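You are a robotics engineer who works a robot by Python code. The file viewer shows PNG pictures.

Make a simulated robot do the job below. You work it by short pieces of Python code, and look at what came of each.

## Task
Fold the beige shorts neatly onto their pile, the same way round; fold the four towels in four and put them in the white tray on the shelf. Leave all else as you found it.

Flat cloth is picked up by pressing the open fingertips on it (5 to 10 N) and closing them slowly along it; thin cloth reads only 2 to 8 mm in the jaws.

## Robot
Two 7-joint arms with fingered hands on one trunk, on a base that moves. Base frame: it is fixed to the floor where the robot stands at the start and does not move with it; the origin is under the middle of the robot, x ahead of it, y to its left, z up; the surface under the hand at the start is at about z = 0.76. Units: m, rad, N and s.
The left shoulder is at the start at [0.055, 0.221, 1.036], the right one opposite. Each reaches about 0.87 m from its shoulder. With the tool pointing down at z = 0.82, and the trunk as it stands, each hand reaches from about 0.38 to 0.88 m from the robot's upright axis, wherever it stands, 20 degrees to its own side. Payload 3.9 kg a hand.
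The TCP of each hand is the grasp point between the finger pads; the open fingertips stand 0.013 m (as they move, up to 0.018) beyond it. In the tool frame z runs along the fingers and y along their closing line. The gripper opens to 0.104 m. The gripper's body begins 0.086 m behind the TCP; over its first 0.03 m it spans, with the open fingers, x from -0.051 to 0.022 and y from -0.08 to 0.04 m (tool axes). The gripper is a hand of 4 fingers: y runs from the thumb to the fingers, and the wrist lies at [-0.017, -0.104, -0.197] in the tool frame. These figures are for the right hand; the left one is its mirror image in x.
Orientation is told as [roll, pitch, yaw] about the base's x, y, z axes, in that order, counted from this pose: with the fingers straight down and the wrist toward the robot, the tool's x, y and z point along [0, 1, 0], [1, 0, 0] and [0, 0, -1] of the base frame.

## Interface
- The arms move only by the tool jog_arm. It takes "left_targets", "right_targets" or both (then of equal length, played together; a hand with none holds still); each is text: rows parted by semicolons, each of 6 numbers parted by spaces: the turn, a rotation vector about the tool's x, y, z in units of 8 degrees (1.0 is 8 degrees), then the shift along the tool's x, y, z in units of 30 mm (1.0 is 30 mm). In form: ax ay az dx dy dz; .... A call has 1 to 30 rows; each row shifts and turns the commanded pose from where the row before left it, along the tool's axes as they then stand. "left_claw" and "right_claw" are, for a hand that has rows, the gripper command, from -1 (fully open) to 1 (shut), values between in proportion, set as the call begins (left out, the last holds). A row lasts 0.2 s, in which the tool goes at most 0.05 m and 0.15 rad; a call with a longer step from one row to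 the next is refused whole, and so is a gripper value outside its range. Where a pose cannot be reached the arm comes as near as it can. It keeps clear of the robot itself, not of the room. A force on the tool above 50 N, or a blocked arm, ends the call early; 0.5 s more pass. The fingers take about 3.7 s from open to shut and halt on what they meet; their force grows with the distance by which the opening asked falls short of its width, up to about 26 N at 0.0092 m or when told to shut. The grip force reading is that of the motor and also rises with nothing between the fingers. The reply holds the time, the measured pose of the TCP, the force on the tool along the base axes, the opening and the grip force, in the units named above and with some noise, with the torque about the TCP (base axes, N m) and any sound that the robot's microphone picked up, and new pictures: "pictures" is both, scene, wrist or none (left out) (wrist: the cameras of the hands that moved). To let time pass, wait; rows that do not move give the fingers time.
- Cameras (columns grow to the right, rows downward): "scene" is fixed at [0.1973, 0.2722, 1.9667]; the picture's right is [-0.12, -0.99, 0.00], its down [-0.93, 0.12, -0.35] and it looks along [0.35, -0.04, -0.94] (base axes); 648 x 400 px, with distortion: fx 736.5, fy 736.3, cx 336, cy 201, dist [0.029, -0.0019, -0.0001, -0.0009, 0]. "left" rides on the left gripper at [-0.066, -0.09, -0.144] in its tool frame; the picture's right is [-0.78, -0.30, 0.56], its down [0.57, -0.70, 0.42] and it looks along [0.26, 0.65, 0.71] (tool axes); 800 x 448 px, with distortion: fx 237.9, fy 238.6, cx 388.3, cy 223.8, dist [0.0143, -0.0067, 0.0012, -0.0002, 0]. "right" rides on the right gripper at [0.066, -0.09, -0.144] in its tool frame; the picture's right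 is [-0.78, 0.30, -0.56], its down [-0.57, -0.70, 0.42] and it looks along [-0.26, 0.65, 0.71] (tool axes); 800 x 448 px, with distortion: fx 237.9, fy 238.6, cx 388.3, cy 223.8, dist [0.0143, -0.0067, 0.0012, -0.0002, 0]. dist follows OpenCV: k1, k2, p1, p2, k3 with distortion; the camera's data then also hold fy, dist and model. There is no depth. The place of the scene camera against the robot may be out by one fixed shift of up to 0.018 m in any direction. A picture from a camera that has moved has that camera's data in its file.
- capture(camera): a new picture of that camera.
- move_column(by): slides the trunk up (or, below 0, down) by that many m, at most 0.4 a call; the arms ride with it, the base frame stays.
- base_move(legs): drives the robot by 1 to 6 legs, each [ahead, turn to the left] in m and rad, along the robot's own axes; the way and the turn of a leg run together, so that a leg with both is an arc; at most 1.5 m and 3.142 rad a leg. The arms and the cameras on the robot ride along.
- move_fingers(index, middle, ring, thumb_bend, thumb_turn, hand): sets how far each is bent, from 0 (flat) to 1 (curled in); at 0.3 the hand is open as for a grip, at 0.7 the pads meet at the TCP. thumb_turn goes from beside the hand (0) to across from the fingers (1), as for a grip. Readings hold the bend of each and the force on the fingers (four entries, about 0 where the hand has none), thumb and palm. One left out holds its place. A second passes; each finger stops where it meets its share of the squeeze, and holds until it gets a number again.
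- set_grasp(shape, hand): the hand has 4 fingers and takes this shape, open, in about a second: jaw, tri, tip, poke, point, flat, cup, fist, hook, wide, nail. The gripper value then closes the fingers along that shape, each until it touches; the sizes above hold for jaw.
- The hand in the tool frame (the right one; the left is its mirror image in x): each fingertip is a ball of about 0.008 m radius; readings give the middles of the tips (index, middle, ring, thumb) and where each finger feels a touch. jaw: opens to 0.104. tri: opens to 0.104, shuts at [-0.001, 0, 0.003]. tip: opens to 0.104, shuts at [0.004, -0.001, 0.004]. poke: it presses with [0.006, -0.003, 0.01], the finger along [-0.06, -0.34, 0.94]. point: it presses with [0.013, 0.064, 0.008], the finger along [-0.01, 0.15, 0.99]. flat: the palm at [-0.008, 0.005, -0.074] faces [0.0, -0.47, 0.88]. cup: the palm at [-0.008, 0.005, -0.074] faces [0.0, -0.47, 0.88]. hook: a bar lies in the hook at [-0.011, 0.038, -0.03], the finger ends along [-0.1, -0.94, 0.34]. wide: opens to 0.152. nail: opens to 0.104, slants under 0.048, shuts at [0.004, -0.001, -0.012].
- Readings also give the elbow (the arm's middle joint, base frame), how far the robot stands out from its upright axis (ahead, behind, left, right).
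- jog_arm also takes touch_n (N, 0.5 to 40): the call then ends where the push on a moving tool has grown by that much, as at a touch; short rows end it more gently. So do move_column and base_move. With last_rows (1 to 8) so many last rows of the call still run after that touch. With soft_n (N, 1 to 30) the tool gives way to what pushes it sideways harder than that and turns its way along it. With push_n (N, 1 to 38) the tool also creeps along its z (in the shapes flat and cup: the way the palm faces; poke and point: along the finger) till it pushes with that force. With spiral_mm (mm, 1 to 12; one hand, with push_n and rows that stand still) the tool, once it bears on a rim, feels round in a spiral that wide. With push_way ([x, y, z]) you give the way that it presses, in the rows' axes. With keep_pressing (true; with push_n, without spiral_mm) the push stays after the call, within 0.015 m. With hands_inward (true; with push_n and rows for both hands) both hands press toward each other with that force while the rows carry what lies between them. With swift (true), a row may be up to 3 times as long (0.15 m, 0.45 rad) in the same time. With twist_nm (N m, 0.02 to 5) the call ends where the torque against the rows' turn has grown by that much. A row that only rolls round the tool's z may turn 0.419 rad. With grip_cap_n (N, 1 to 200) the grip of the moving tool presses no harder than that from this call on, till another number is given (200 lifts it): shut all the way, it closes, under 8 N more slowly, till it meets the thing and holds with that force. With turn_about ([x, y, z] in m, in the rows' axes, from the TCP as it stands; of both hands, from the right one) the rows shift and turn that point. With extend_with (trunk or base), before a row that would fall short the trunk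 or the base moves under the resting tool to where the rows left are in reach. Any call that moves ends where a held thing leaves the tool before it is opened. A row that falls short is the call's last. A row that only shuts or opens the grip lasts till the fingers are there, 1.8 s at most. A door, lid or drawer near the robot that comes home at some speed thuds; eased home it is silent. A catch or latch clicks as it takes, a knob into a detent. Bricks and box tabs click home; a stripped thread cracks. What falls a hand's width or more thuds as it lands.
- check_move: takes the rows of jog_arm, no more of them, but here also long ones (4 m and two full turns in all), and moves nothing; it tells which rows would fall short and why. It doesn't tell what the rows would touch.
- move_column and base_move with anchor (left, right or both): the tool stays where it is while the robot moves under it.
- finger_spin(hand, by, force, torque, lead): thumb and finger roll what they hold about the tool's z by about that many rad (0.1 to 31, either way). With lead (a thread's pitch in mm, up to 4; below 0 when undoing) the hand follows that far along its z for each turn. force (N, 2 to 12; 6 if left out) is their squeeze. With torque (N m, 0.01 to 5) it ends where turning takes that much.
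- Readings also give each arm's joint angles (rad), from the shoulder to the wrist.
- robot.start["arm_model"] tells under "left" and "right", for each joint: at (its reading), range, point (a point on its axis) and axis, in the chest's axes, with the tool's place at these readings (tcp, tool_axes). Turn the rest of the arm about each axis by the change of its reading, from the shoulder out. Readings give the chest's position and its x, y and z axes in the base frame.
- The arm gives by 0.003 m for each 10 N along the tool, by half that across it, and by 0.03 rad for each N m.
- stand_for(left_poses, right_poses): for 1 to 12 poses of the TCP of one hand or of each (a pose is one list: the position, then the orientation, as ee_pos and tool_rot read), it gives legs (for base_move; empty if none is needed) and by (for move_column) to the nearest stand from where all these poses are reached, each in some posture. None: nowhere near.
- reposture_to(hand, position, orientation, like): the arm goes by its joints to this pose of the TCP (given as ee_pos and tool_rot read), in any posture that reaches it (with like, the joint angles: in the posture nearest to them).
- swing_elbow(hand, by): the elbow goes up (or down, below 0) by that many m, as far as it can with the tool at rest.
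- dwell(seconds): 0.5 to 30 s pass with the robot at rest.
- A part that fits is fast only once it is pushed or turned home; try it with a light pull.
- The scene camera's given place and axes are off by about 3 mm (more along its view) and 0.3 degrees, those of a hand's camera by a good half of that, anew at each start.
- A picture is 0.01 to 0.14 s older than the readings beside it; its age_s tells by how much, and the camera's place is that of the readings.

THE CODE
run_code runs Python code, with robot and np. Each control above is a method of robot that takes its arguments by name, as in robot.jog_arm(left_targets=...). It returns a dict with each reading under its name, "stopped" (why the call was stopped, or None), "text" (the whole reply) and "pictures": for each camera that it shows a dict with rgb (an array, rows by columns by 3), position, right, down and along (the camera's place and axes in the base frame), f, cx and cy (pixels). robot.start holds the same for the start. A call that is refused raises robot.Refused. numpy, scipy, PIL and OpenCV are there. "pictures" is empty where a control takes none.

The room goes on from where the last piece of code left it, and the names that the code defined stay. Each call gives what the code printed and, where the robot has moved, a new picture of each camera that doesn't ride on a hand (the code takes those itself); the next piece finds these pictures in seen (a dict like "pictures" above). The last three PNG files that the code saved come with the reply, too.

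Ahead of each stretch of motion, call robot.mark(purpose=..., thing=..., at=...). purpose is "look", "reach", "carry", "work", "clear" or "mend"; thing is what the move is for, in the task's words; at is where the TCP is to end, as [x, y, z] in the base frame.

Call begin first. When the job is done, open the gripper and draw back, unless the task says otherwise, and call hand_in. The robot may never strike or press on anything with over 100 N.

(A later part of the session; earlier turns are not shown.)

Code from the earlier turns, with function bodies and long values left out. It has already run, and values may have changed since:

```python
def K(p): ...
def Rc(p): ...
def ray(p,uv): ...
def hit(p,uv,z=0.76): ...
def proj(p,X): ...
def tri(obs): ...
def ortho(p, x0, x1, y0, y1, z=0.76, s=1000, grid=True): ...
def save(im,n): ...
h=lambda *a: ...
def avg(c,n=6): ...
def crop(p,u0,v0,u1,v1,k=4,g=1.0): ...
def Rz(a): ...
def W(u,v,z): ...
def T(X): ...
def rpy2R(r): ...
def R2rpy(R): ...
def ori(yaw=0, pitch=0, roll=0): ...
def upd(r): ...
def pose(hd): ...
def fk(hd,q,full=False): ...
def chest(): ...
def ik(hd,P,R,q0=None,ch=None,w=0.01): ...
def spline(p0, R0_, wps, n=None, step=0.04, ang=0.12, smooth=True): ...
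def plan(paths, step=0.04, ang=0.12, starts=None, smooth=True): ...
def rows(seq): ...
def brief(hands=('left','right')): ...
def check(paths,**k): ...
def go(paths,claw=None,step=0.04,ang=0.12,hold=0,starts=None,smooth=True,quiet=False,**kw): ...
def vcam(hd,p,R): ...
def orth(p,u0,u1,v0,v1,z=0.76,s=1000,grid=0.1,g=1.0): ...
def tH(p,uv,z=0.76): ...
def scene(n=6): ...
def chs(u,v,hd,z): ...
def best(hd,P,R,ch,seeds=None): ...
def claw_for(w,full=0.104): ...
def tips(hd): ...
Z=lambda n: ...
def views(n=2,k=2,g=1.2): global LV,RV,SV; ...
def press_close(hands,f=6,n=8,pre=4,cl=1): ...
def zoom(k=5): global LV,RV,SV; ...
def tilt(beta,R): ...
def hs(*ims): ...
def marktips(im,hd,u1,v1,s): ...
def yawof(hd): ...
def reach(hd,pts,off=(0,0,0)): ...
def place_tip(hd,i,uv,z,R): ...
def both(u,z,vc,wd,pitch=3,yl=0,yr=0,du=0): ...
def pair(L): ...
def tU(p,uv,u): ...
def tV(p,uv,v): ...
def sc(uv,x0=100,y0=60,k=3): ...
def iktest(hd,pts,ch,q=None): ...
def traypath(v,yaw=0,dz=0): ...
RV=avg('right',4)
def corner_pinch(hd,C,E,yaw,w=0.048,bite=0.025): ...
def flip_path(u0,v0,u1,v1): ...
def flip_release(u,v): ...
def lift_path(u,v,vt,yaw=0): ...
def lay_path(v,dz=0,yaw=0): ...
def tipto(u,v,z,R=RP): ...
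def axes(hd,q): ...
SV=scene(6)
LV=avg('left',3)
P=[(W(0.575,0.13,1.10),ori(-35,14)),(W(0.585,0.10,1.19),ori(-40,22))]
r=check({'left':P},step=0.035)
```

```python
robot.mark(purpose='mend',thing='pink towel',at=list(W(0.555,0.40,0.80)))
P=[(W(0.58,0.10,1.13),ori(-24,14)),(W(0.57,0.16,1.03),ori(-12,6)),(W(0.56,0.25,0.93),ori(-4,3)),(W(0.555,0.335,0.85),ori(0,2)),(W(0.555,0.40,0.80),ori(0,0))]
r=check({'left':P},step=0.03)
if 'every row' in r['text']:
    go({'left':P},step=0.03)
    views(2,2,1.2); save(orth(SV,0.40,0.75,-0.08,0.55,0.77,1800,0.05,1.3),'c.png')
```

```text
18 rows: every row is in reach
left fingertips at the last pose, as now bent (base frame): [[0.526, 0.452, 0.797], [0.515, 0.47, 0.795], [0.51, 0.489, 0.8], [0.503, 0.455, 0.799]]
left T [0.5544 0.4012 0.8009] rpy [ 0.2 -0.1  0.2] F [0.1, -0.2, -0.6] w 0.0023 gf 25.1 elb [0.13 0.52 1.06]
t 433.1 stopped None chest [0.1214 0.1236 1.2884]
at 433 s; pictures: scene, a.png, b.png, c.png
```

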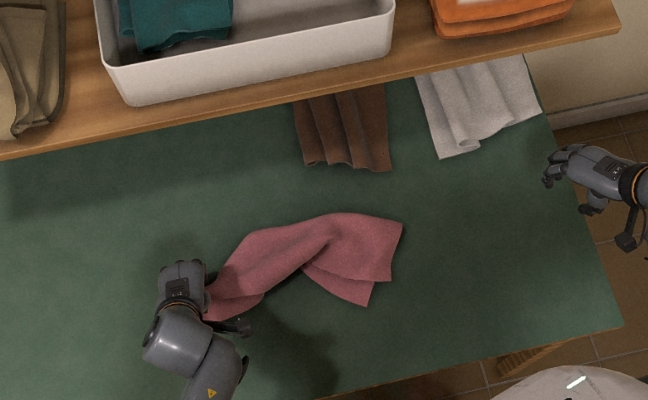

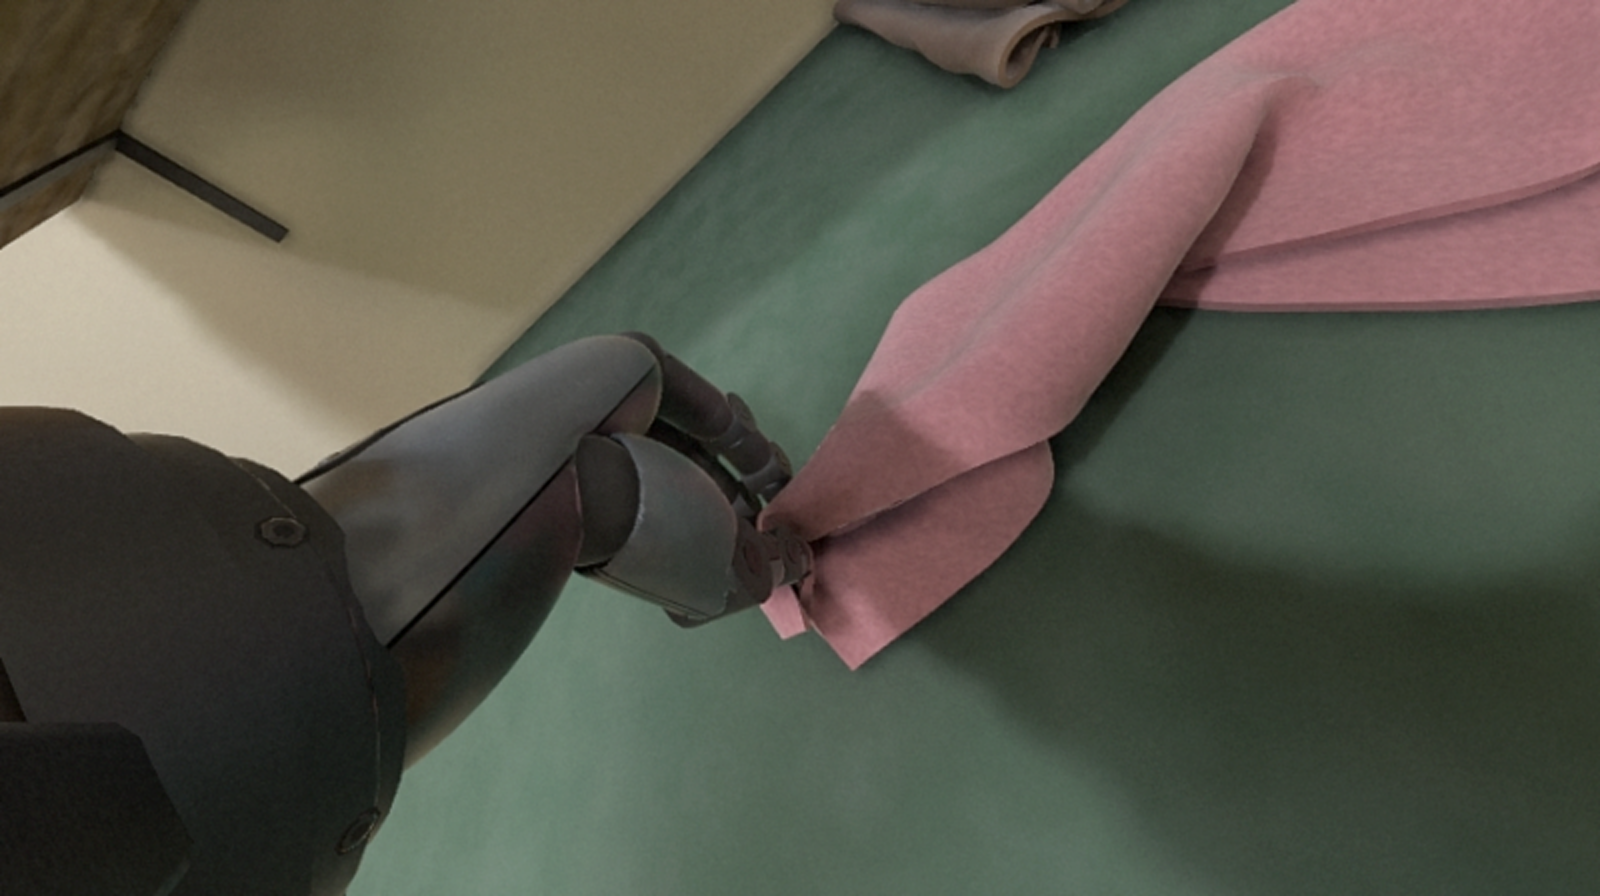

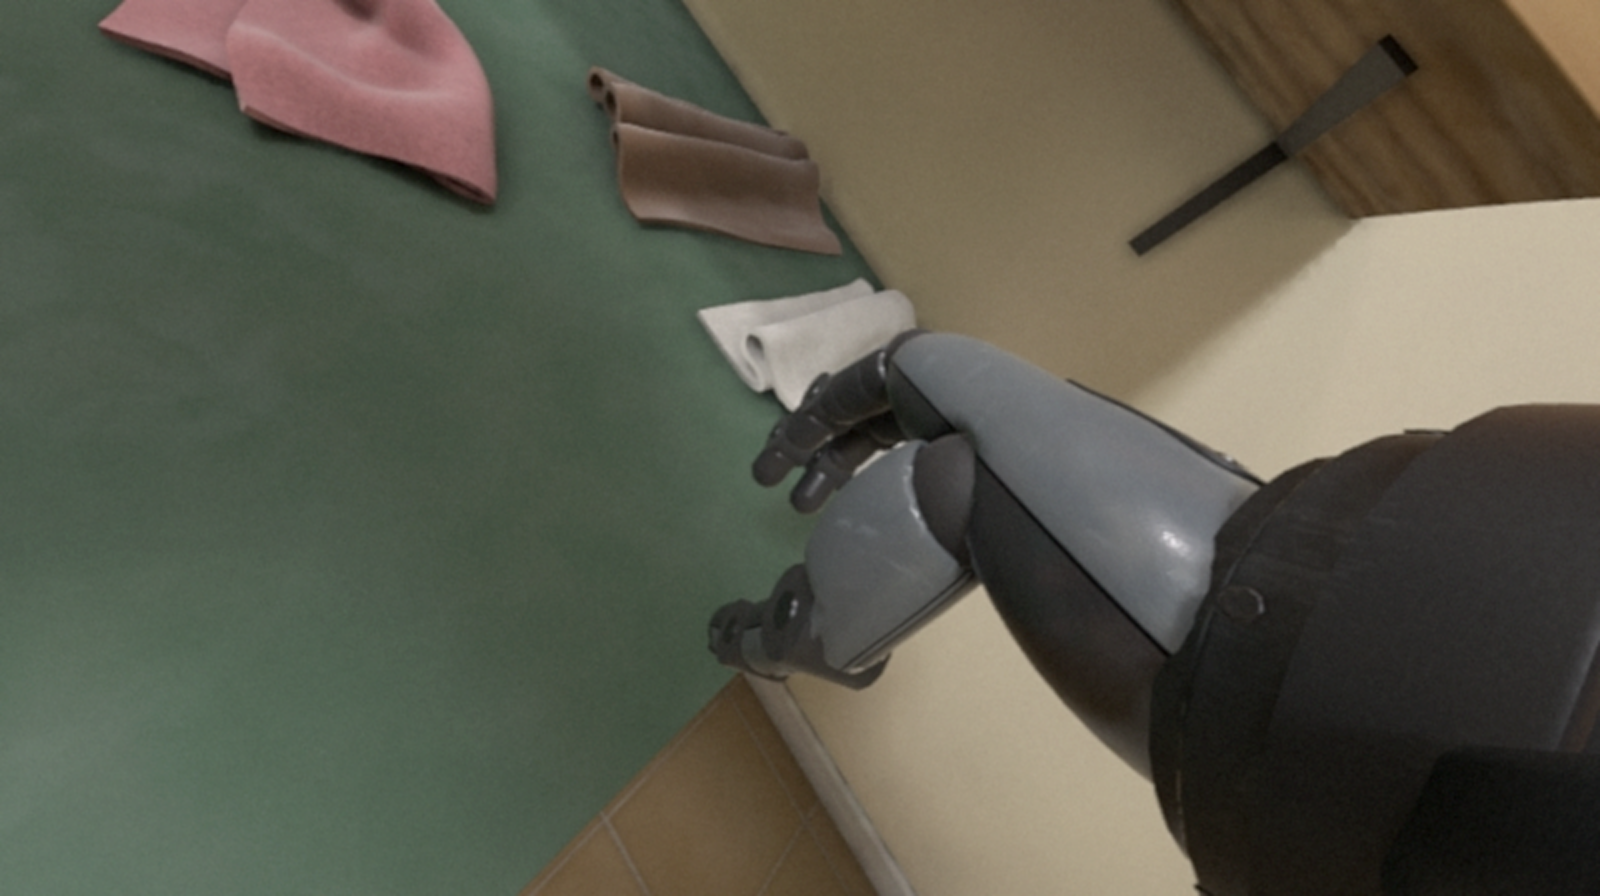

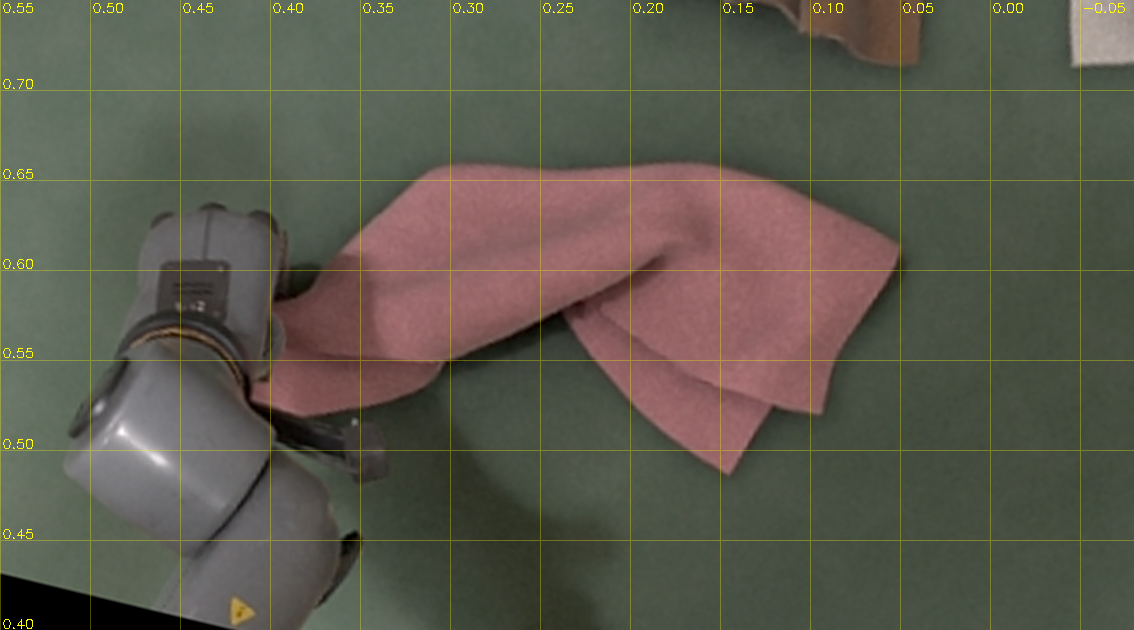

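```python
robot.mark(purpose='clear',thing='pink towel',at=list(W(0.54,0.45,0.855)))
go({'left':[(W(0.555,0.406,0.797),ori(0,0))]},step=0.0012,claw={'left':claw_for(0.046)})
robot.mark(purpose='reach',thing='pink towel',at=list(W(0.54,0.06,0.83)))
P={'left':[(W(0.555,0.42,0.83),ori(0,0)),(W(0.55,0.46,0.85),ori(0,2))],'right':[(W(0.555,-0.08,0.85),ori(12,3)),(W(0.545,0.04,0.835),ori(0,3))]}
r=check(P,step=0.035)
if 'every row' in r['text']:
    go(P,step=0.035)
    views(3,2,1.2); save(orth(SV,0.40,0.75,-0.08,0.55,0.765,1800,0.05,1.3),'c.png')
```

```text
left T [0.5547 0.4062 0.7972] rpy [ 0.   0.2 -0.1] F [0.2, 0.0, -0.6] w 0.0461 gf 0.1 elb [0.13 0.53 1.07]
t 434.7 stopped None chest [0.1213 0.1237 1.2883]
8 rows: every row is in reach
left fingertips at the last pose, as now bent (base frame): [[0.529, 0.509, 0.847], [0.526, 0.53, 0.847], [0.524, 0.551, 0.851], [0.465, 0.513, 0.845]]
right fingertips at the last pose, as now bent (base frame): [[0.568, 0.112, 0.833], [0.57, 0.091, 0.833], [0.572, 0.07, 0.837], [0.504, 0.095, 0.831]]
left T [0.5497 0.4589 0.8496] rpy [ 0.  -1.9 -0. ] F [-0.1, 0.3, -0.7] w 0.0461 gf 0.1 elb [0.11 0.56 1.11]
right T [0.5444 0.0404 0.8358] rpy [ 0.1 -3.   0.4] F [0.8, -0.5, -0.1] w 0.0476 gf 0.1 elb [ 0.19 -0.23  1.03]
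t 436.9 stopped None chest [0.1212 0.1231 1.2877]
at 437 s; pictures: scene, a.png, b.png, c.png
```

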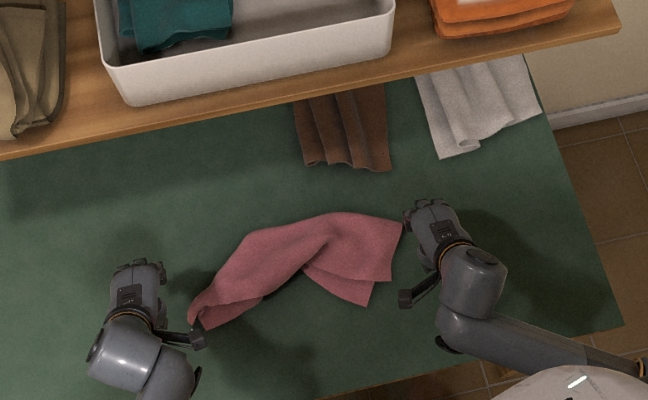

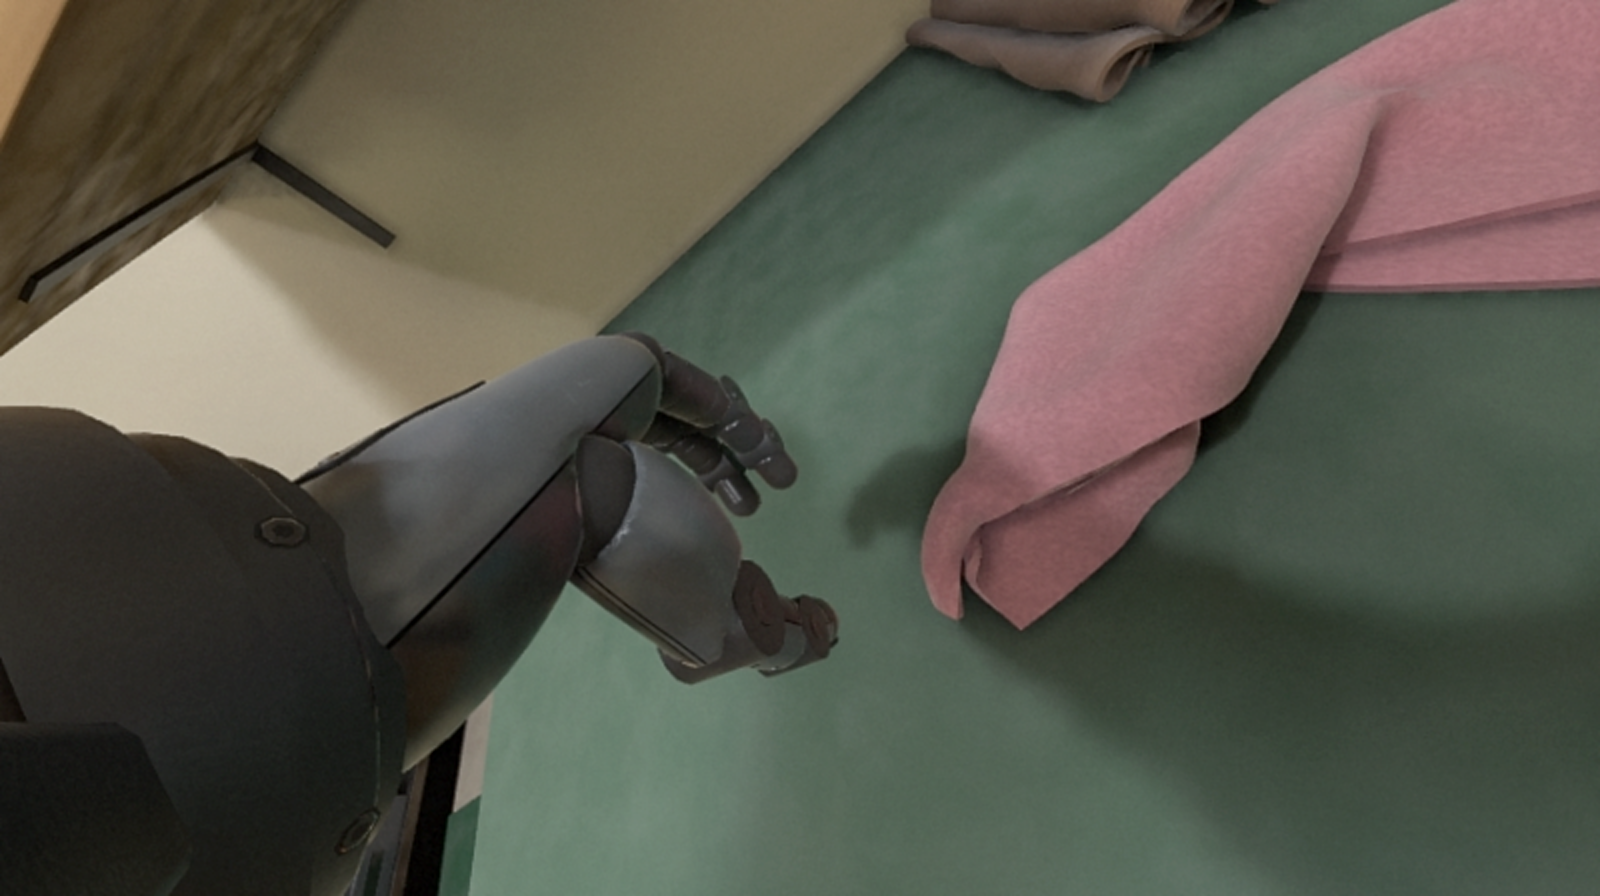

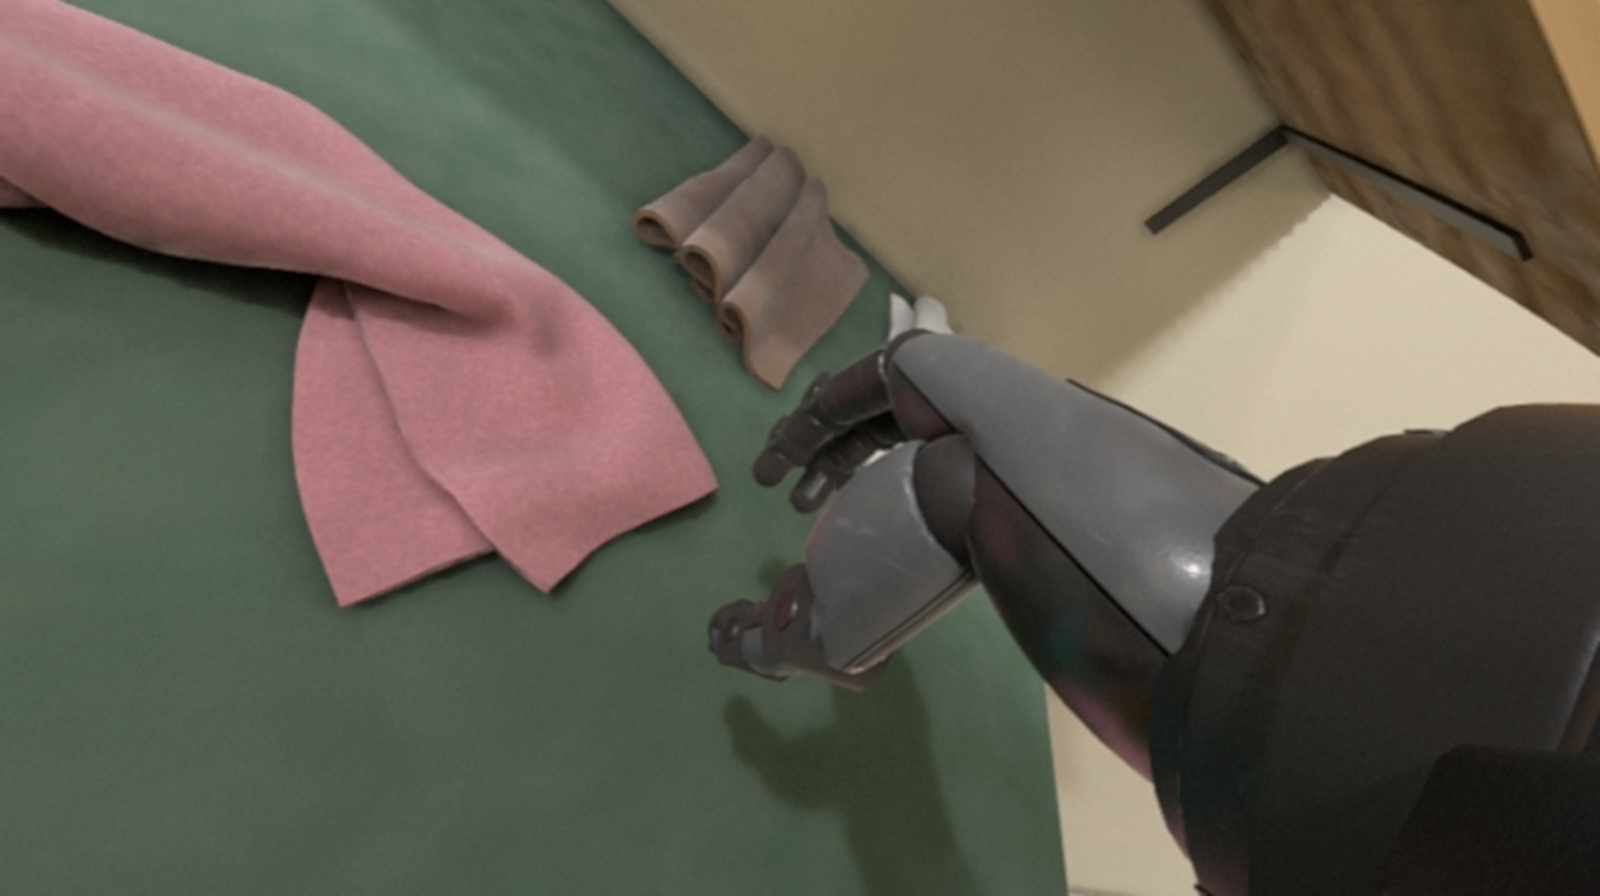

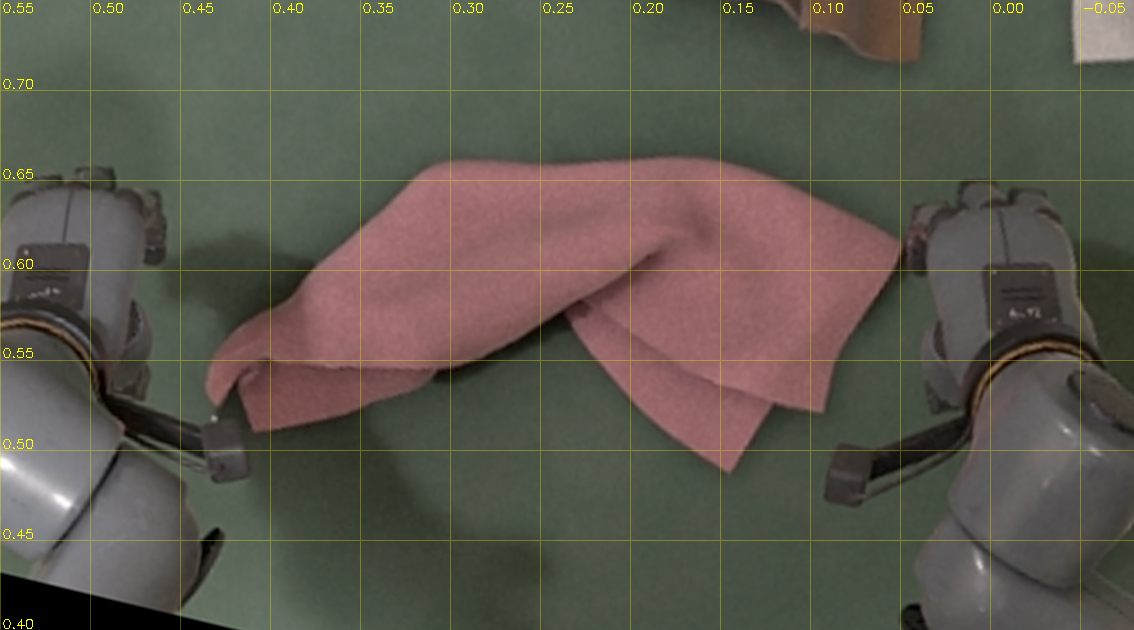

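```python
for n,p in dict(C=(548,593),cross=(495,550),long=(455,495),long2=(400,430),short=(595,550),fold=(717,487),L3=(340,606)).items():
    print(n,tH(RV,h(*p),0.764).round(3))
for n,p in dict(L1=(960,618),L2=(1022,629),arch=(925,545),a2=(985,522),a3=(965,455)).items():
    print(n,tH(LV,h(*p),0.764).round(3),tH(LV,h(*p),0.785).round(3))
save(crop(LV,430,200,630,340,6,1.3),'a.png');save(crop(SV,165,255,265,345,10,1.3),'b.png')
```

```text
C [0.515 0.093 0.764]
cross [0.52  0.119 0.764]
long [0.531 0.144 0.764]
long2 [0.542 0.176 0.764]
short [0.54  0.087 0.764]
fold [0.607 0.049 0.764]
L3 [0.481 0.146 0.764]
L1 [0.523 0.43  0.764] [0.517 0.426 0.785]
L2 [0.508 0.41  0.764] [0.503 0.408 0.785]
arch [0.56  0.426 0.764] [0.55  0.423 0.785]
a2 [0.554 0.397 0.764] [0.545 0.396 0.785]
a3 [0.59  0.385 0.764] [0.578 0.386 0.785]
at 437 s; pictures: a.png, b.png
```

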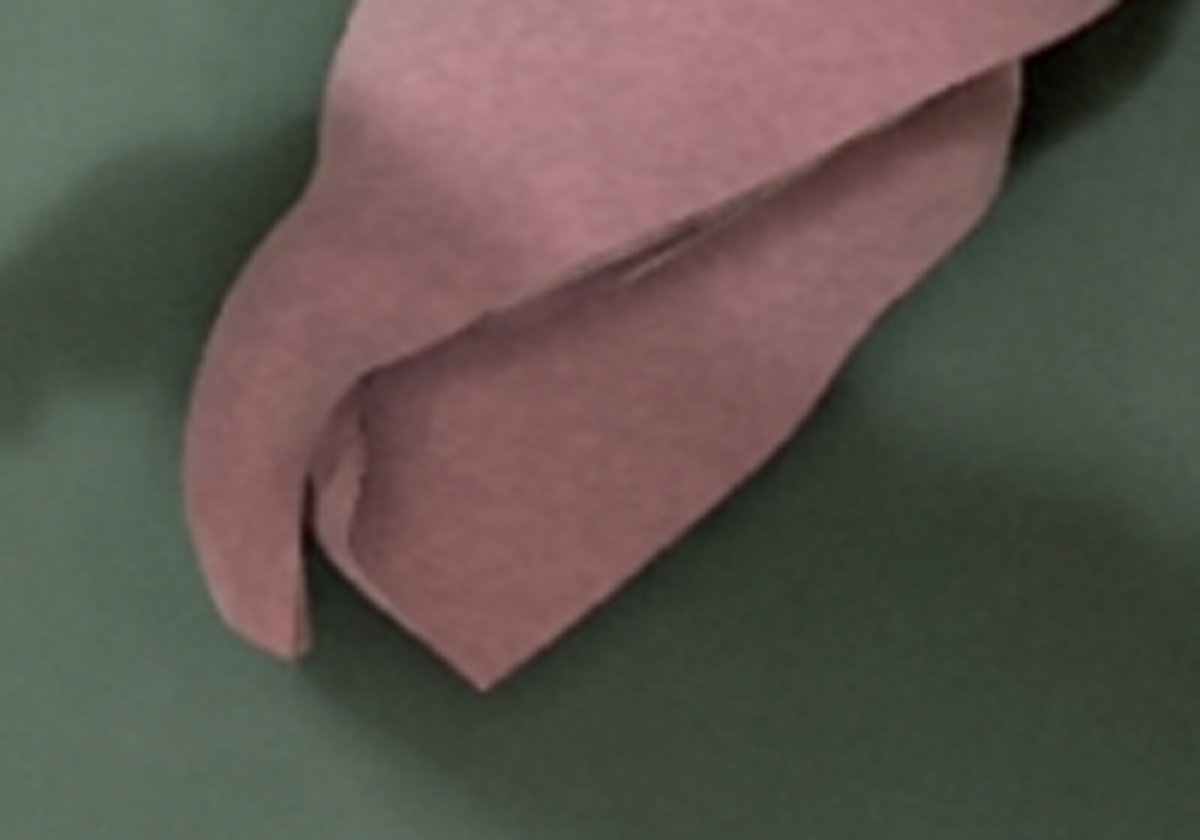

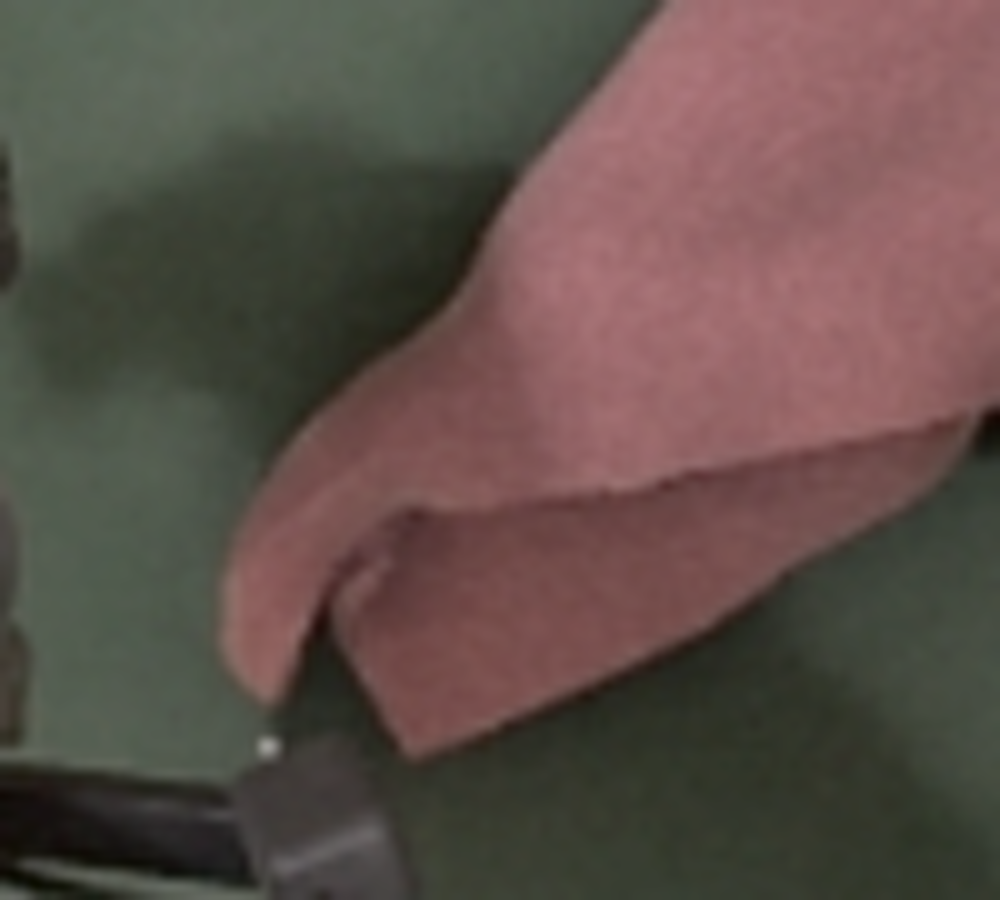

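```python
yw=-17;n=np.array([np.cos(np.radians(yw)),np.sin(np.radians(yw))]);uv=np.array([0.510,0.110])+n*(0.024+0.0085);print(uv)
robot.mark(purpose='reach',thing='pink towel',at=list(W(uv[0],uv[1],0.775)))
P={'right':[(W(uv[0],uv[1]-0.01,0.81),ori(yw+2,3)),(W(uv[0],uv[1],0.779),ori(yw,3))]}
r=check(P,step=0.02)
if 'every row' in r['text']:
    go(P,step=0.02)
    RV=avg('right',3);save(crop(RV,240,130,500,380,4,1.3),'a.png');print(tips('right').round(3))
```

```text
[0.5411 0.1005]
5 rows: every row is in reach
right fingertips at the last pose, as now bent (base frame): [[0.561, 0.162, 0.776], [0.557, 0.141, 0.776], [0.552, 0.121, 0.78], [0.495, 0.164, 0.774]]
right T [0.5416 0.1003 0.7789] rpy [ -0.2  -2.9 -17.1] F [0.6, -0.2, 0.1] w 0.0476 gf 0.0 elb [ 0.2  -0.14  1.  ]
t 438.4 stopped None chest [0.1213 0.124  1.2877]
[[0.575 0.1   0.776]
 [0.568 0.08  0.777]
 [0.563 0.06  0.78 ]
 [0.51  0.111 0.775]]
at 438 s; pictures: scene, a.png
```

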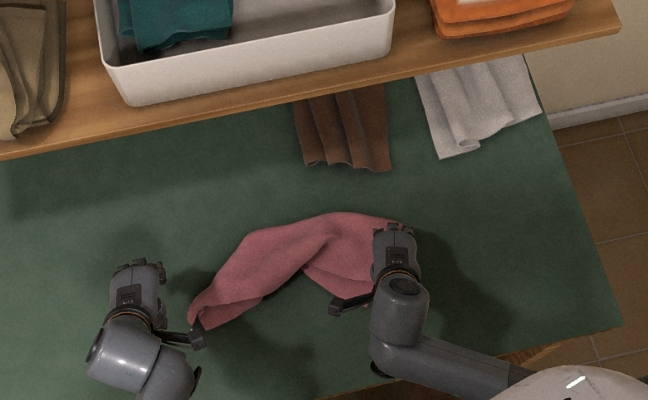

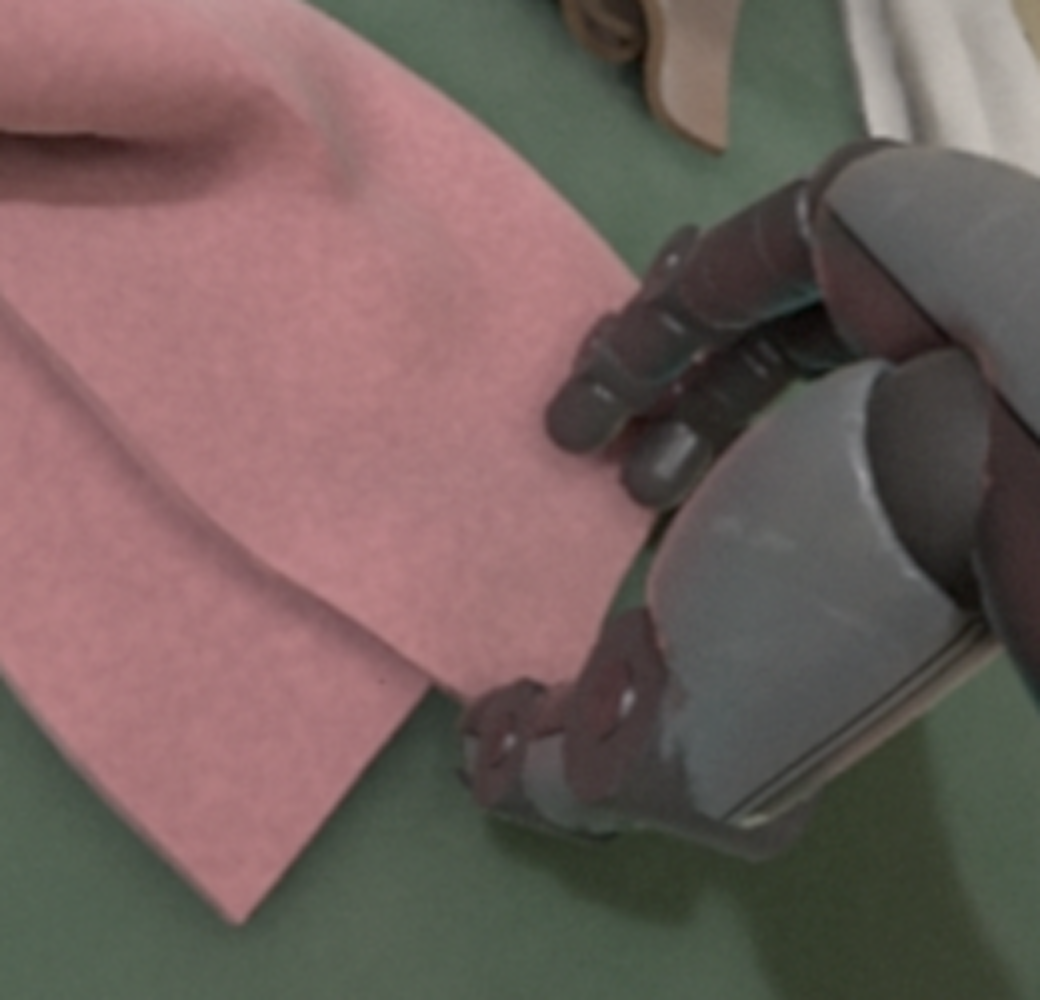

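```python
press_close(['right'],f=6,n=6,pre=4)
robot.mark(purpose='mend',thing='pink towel',at=list(W(0.55,0.06,0.835)))
go({'right':[(W(0.543,0.095,0.80),ori(-14,3)),(W(0.55,0.06,0.835),ori(-5,3))]},step=0.018)
RV=avg('right',3);save(crop(RV,0,0,800,448,2,1.3),'a.png')
```

```text
right T [0.542  0.1003 0.7737] rpy [ -0.1  -3.1 -17.2] F [0.7, -1.3, 4.5] w 0.0481 gf 0.0 elb [ 0.2  -0.14  1.  ]
t 439.4 stopped None chest [0.1207 0.1238 1.2876]
right T [0.5439 0.1    0.7736] rpy [  0.1  -3.5 -17.4] F [4.1, -1.9, 6.2] w 0.0096 gf 25.7 elb [ 0.2  -0.14  1.  ]
t 443.2 stopped None chest [0.1212 0.1236 1.2876]
right [[0.568, 0.102, 0.77], [0.561, 0.083, 0.771], [0.55, 0.065, 0.774], [0.549, 0.099, 0.773]]
right T [0.5478 0.06   0.831 ] rpy [ 0.1 -2.5 -4.9] F [1.1, -0.3, -0.6] w 0.009 gf 25.8 elb [ 0.19 -0.19  1.01]
t 444.6 stopped None chest [0.1213 0.1232 1.2875]
at 445 s; pictures: scene, a.png
```

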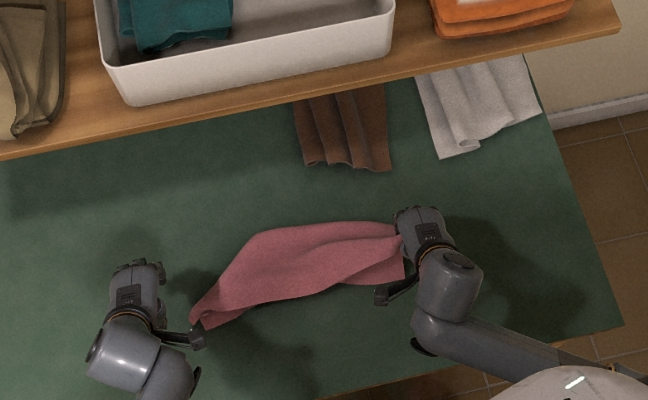

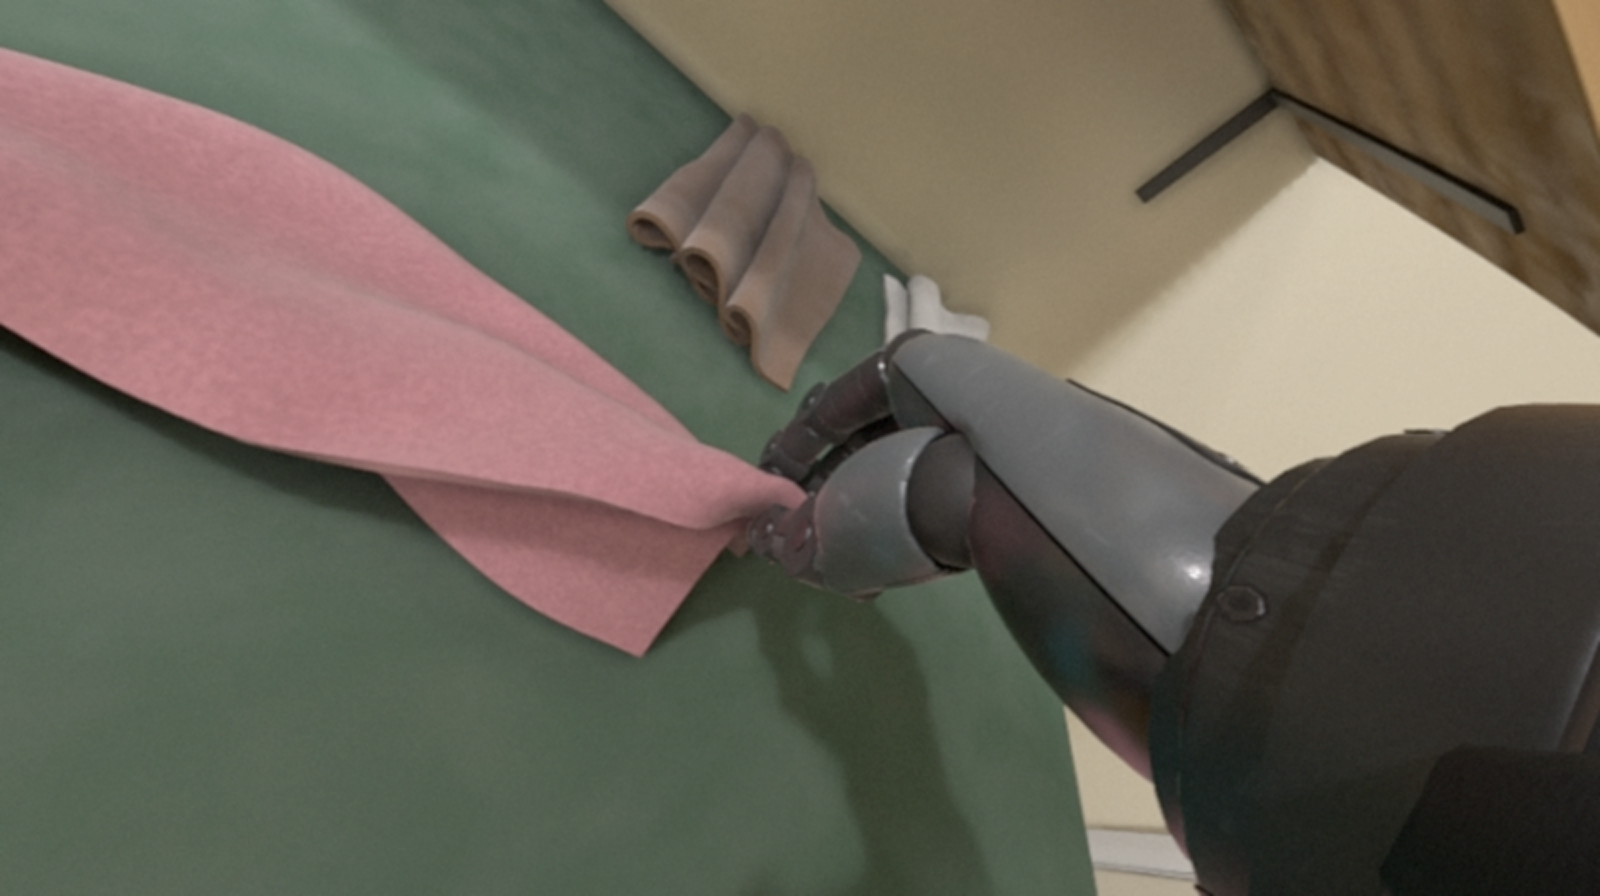

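```python
robot.mark(purpose='mend',thing='pink towel',at=list(W(0.555,-0.06,0.85)))
go({'right':[(W(0.555,-0.06,0.85),ori(5,3))]},step=0.025)
views(3,2,1.2); save(orth(SV,0.40,0.75,-0.12,0.50,0.765,1800,0.05,1.3),'c.png')
```

```text
right T [ 0.5552 -0.06    0.8507] rpy [ 0.1 -2.7  4.8] F [1.1, -0.3, 0.0] w 0.009 gf 25.9 elb [ 0.17 -0.3   1.08]
t 446.4 stopped None chest [0.1211 0.1239 1.2886]
at 447 s; pictures: scene, a.png, b.png, c.png
```

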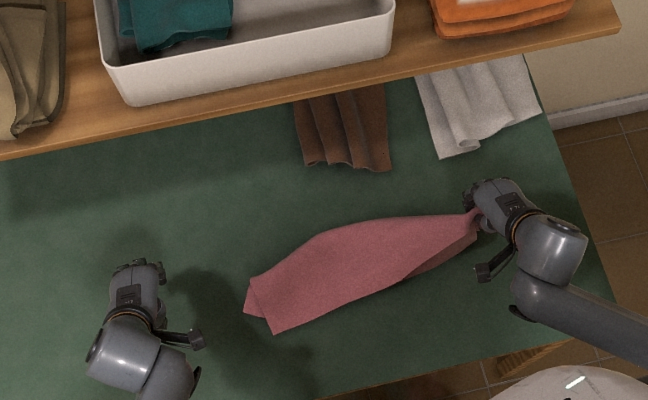

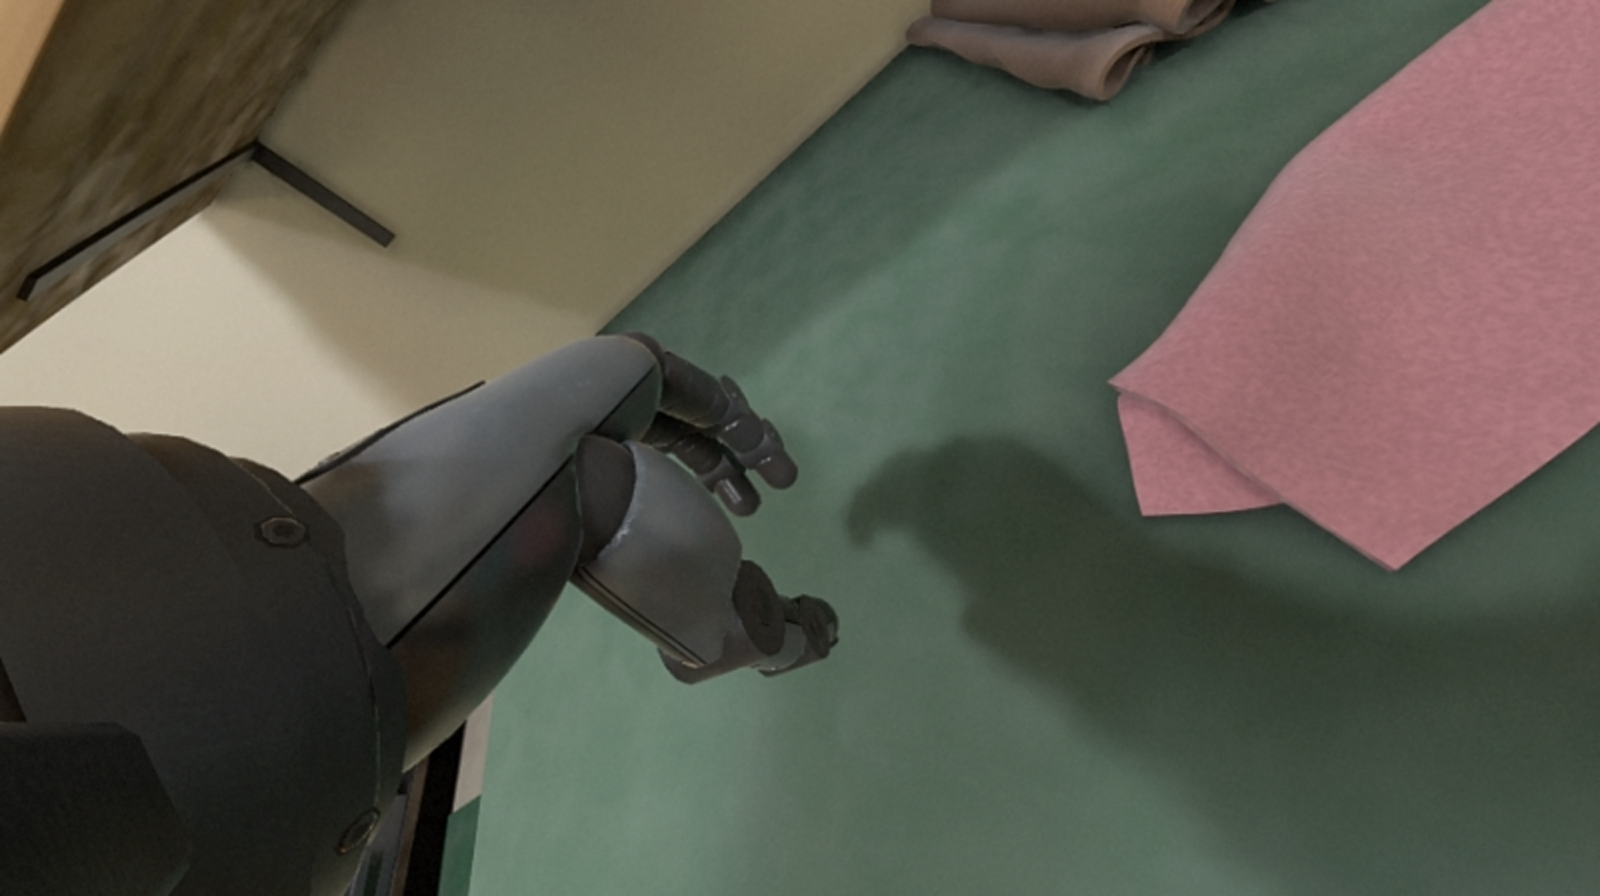

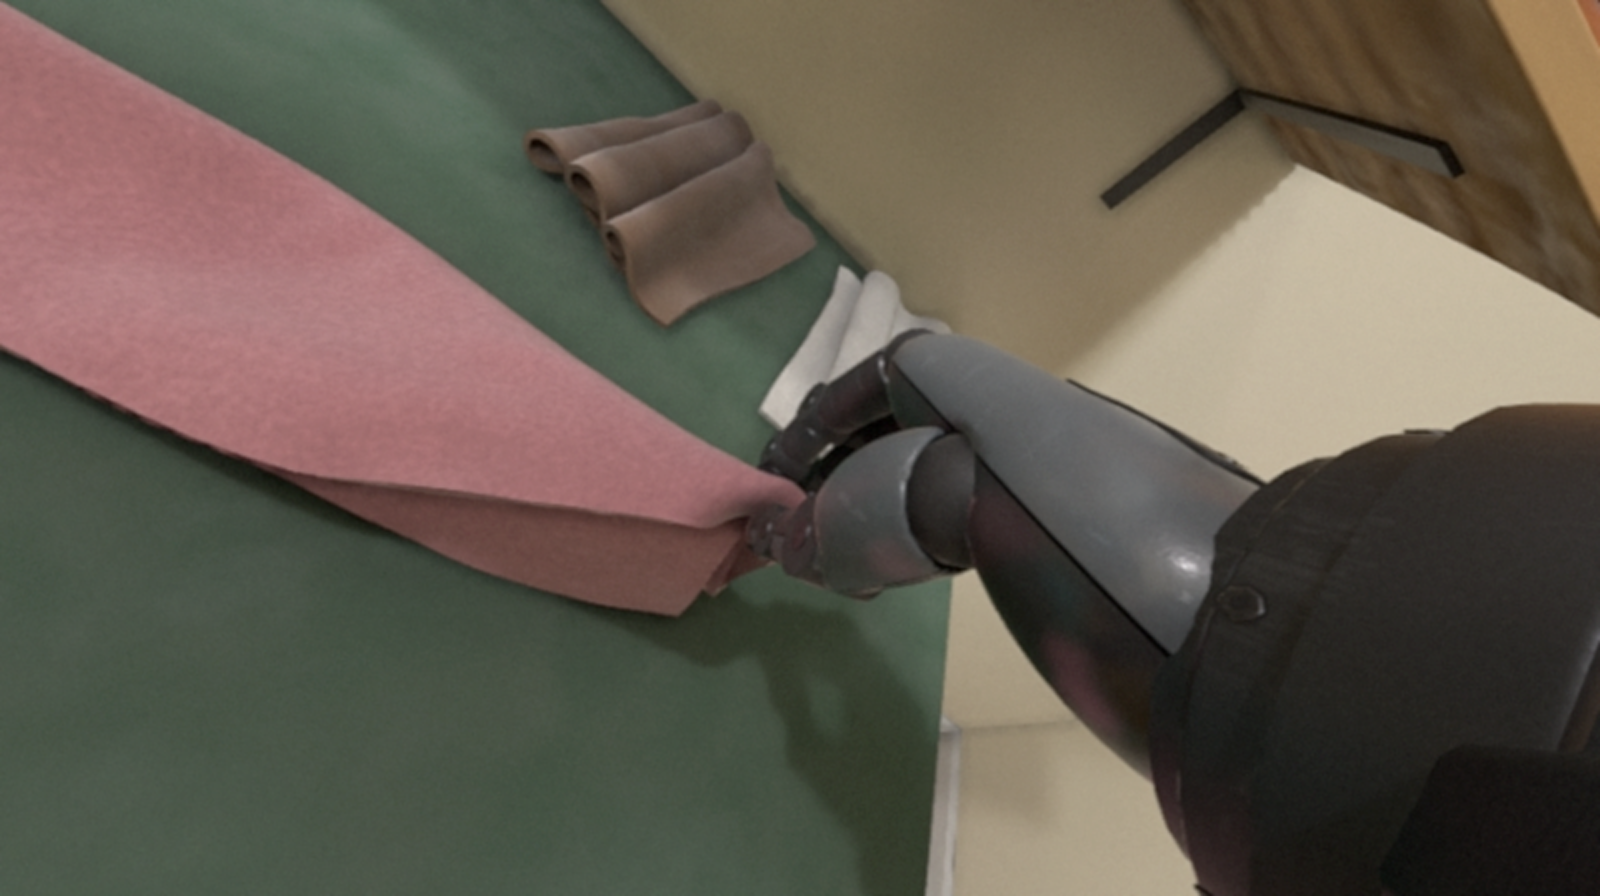

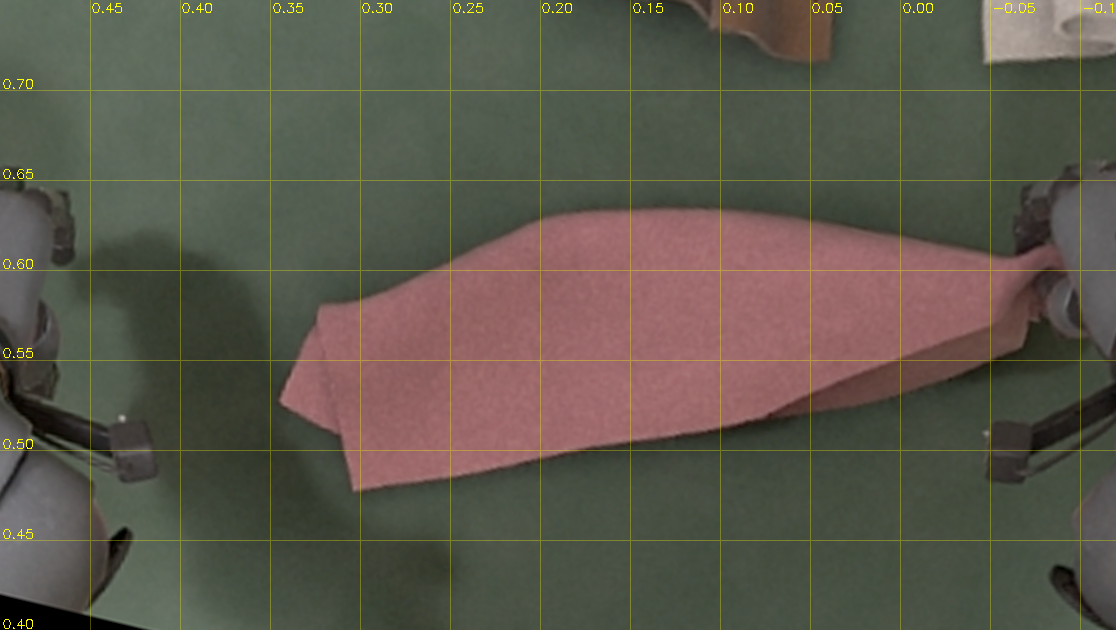

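```python
C=tH(LV,h(1395,570),0.763);E=tH(LV,h(1600,425),0.763);print(C.round(3),E.round(3),tH(LV,h(1143,516),0.763).round(3),tH(LV,h(1283,503),0.763).round(3))
uv=corner_pinch('left',C,E,5,w=0.046,bite=0.022);print(uv)
robot.mark(purpose='reach',thing='pink towel',at=list(W(uv[0],uv[1],0.775)))
P={'left':[(W(uv[0]+0.01,uv[1]+0.05,0.825),ori(4,2)),(W(uv[0],uv[1]+0.004,0.80),ori(5,2)),(W(uv[0],uv[1],0.779),ori(5,2))]}
r=check(P,step=0.03)
if 'every row' in r['text']:
    go(P,step=0.03)
    LV=avg('left',3);save(crop(LV,300,130,560,380,4,1.3),'a.png');print(tips('left').round(3))
    robot.mark(purpose='mend',thing='pink towel',at=list(W(uv[0]-0.04,uv[1]-0.003,0.773)))
    r=upd(robot.jog_arm(left_targets=Z(3)+';'+';'.join(['0 0 0 0 -0.22 0']*6),push_n=3));brief(['left'])
    LV=avg('left',3);save(crop(LV,300,130,560,380,4,1.3),'b.png');print(tips('left').round(3))
```

```text
[0.475 0.307 0.763] [0.484 0.24  0.763] [0.524 0.347 0.763] [0.506 0.312 0.763]
[0.5016 0.287 ]
7 rows: every row is in reach
left fingertips at the last pose, as now bent (base frame): [[0.5, 0.335, 0.776], [0.495, 0.356, 0.776], [0.492, 0.377, 0.78], [0.436, 0.333, 0.775]]
left T [0.5016 0.2852 0.7811] rpy [-0.2 -2.3  4.8] F [-1.1, -0.3, 3.3] w 0.0455 gf 0.1 elb [0.09 0.45 1.03]
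t 448.5 stopped None chest [0.1202 0.1234 1.2881]
[[0.533 0.279 0.778]
 [0.531 0.298 0.778]
 [0.53  0.32  0.782]
 [0.47  0.283 0.778]]
left T [0.4623 0.2834 0.7737] rpy [-0.1 -2.   4.8] F [0.7, 0.4, 0.0] w 0.0464 gf 0.1 elb [0.05 0.45 1.05]
t 450.8 stopped None chest [0.1212 0.124  1.288 ]
[[0.493 0.276 0.771]
 [0.493 0.297 0.77 ]
 [0.491 0.319 0.774]
 [0.431 0.281 0.77 ]]
at 451 s; pictures: scene, a.png, b.png
```

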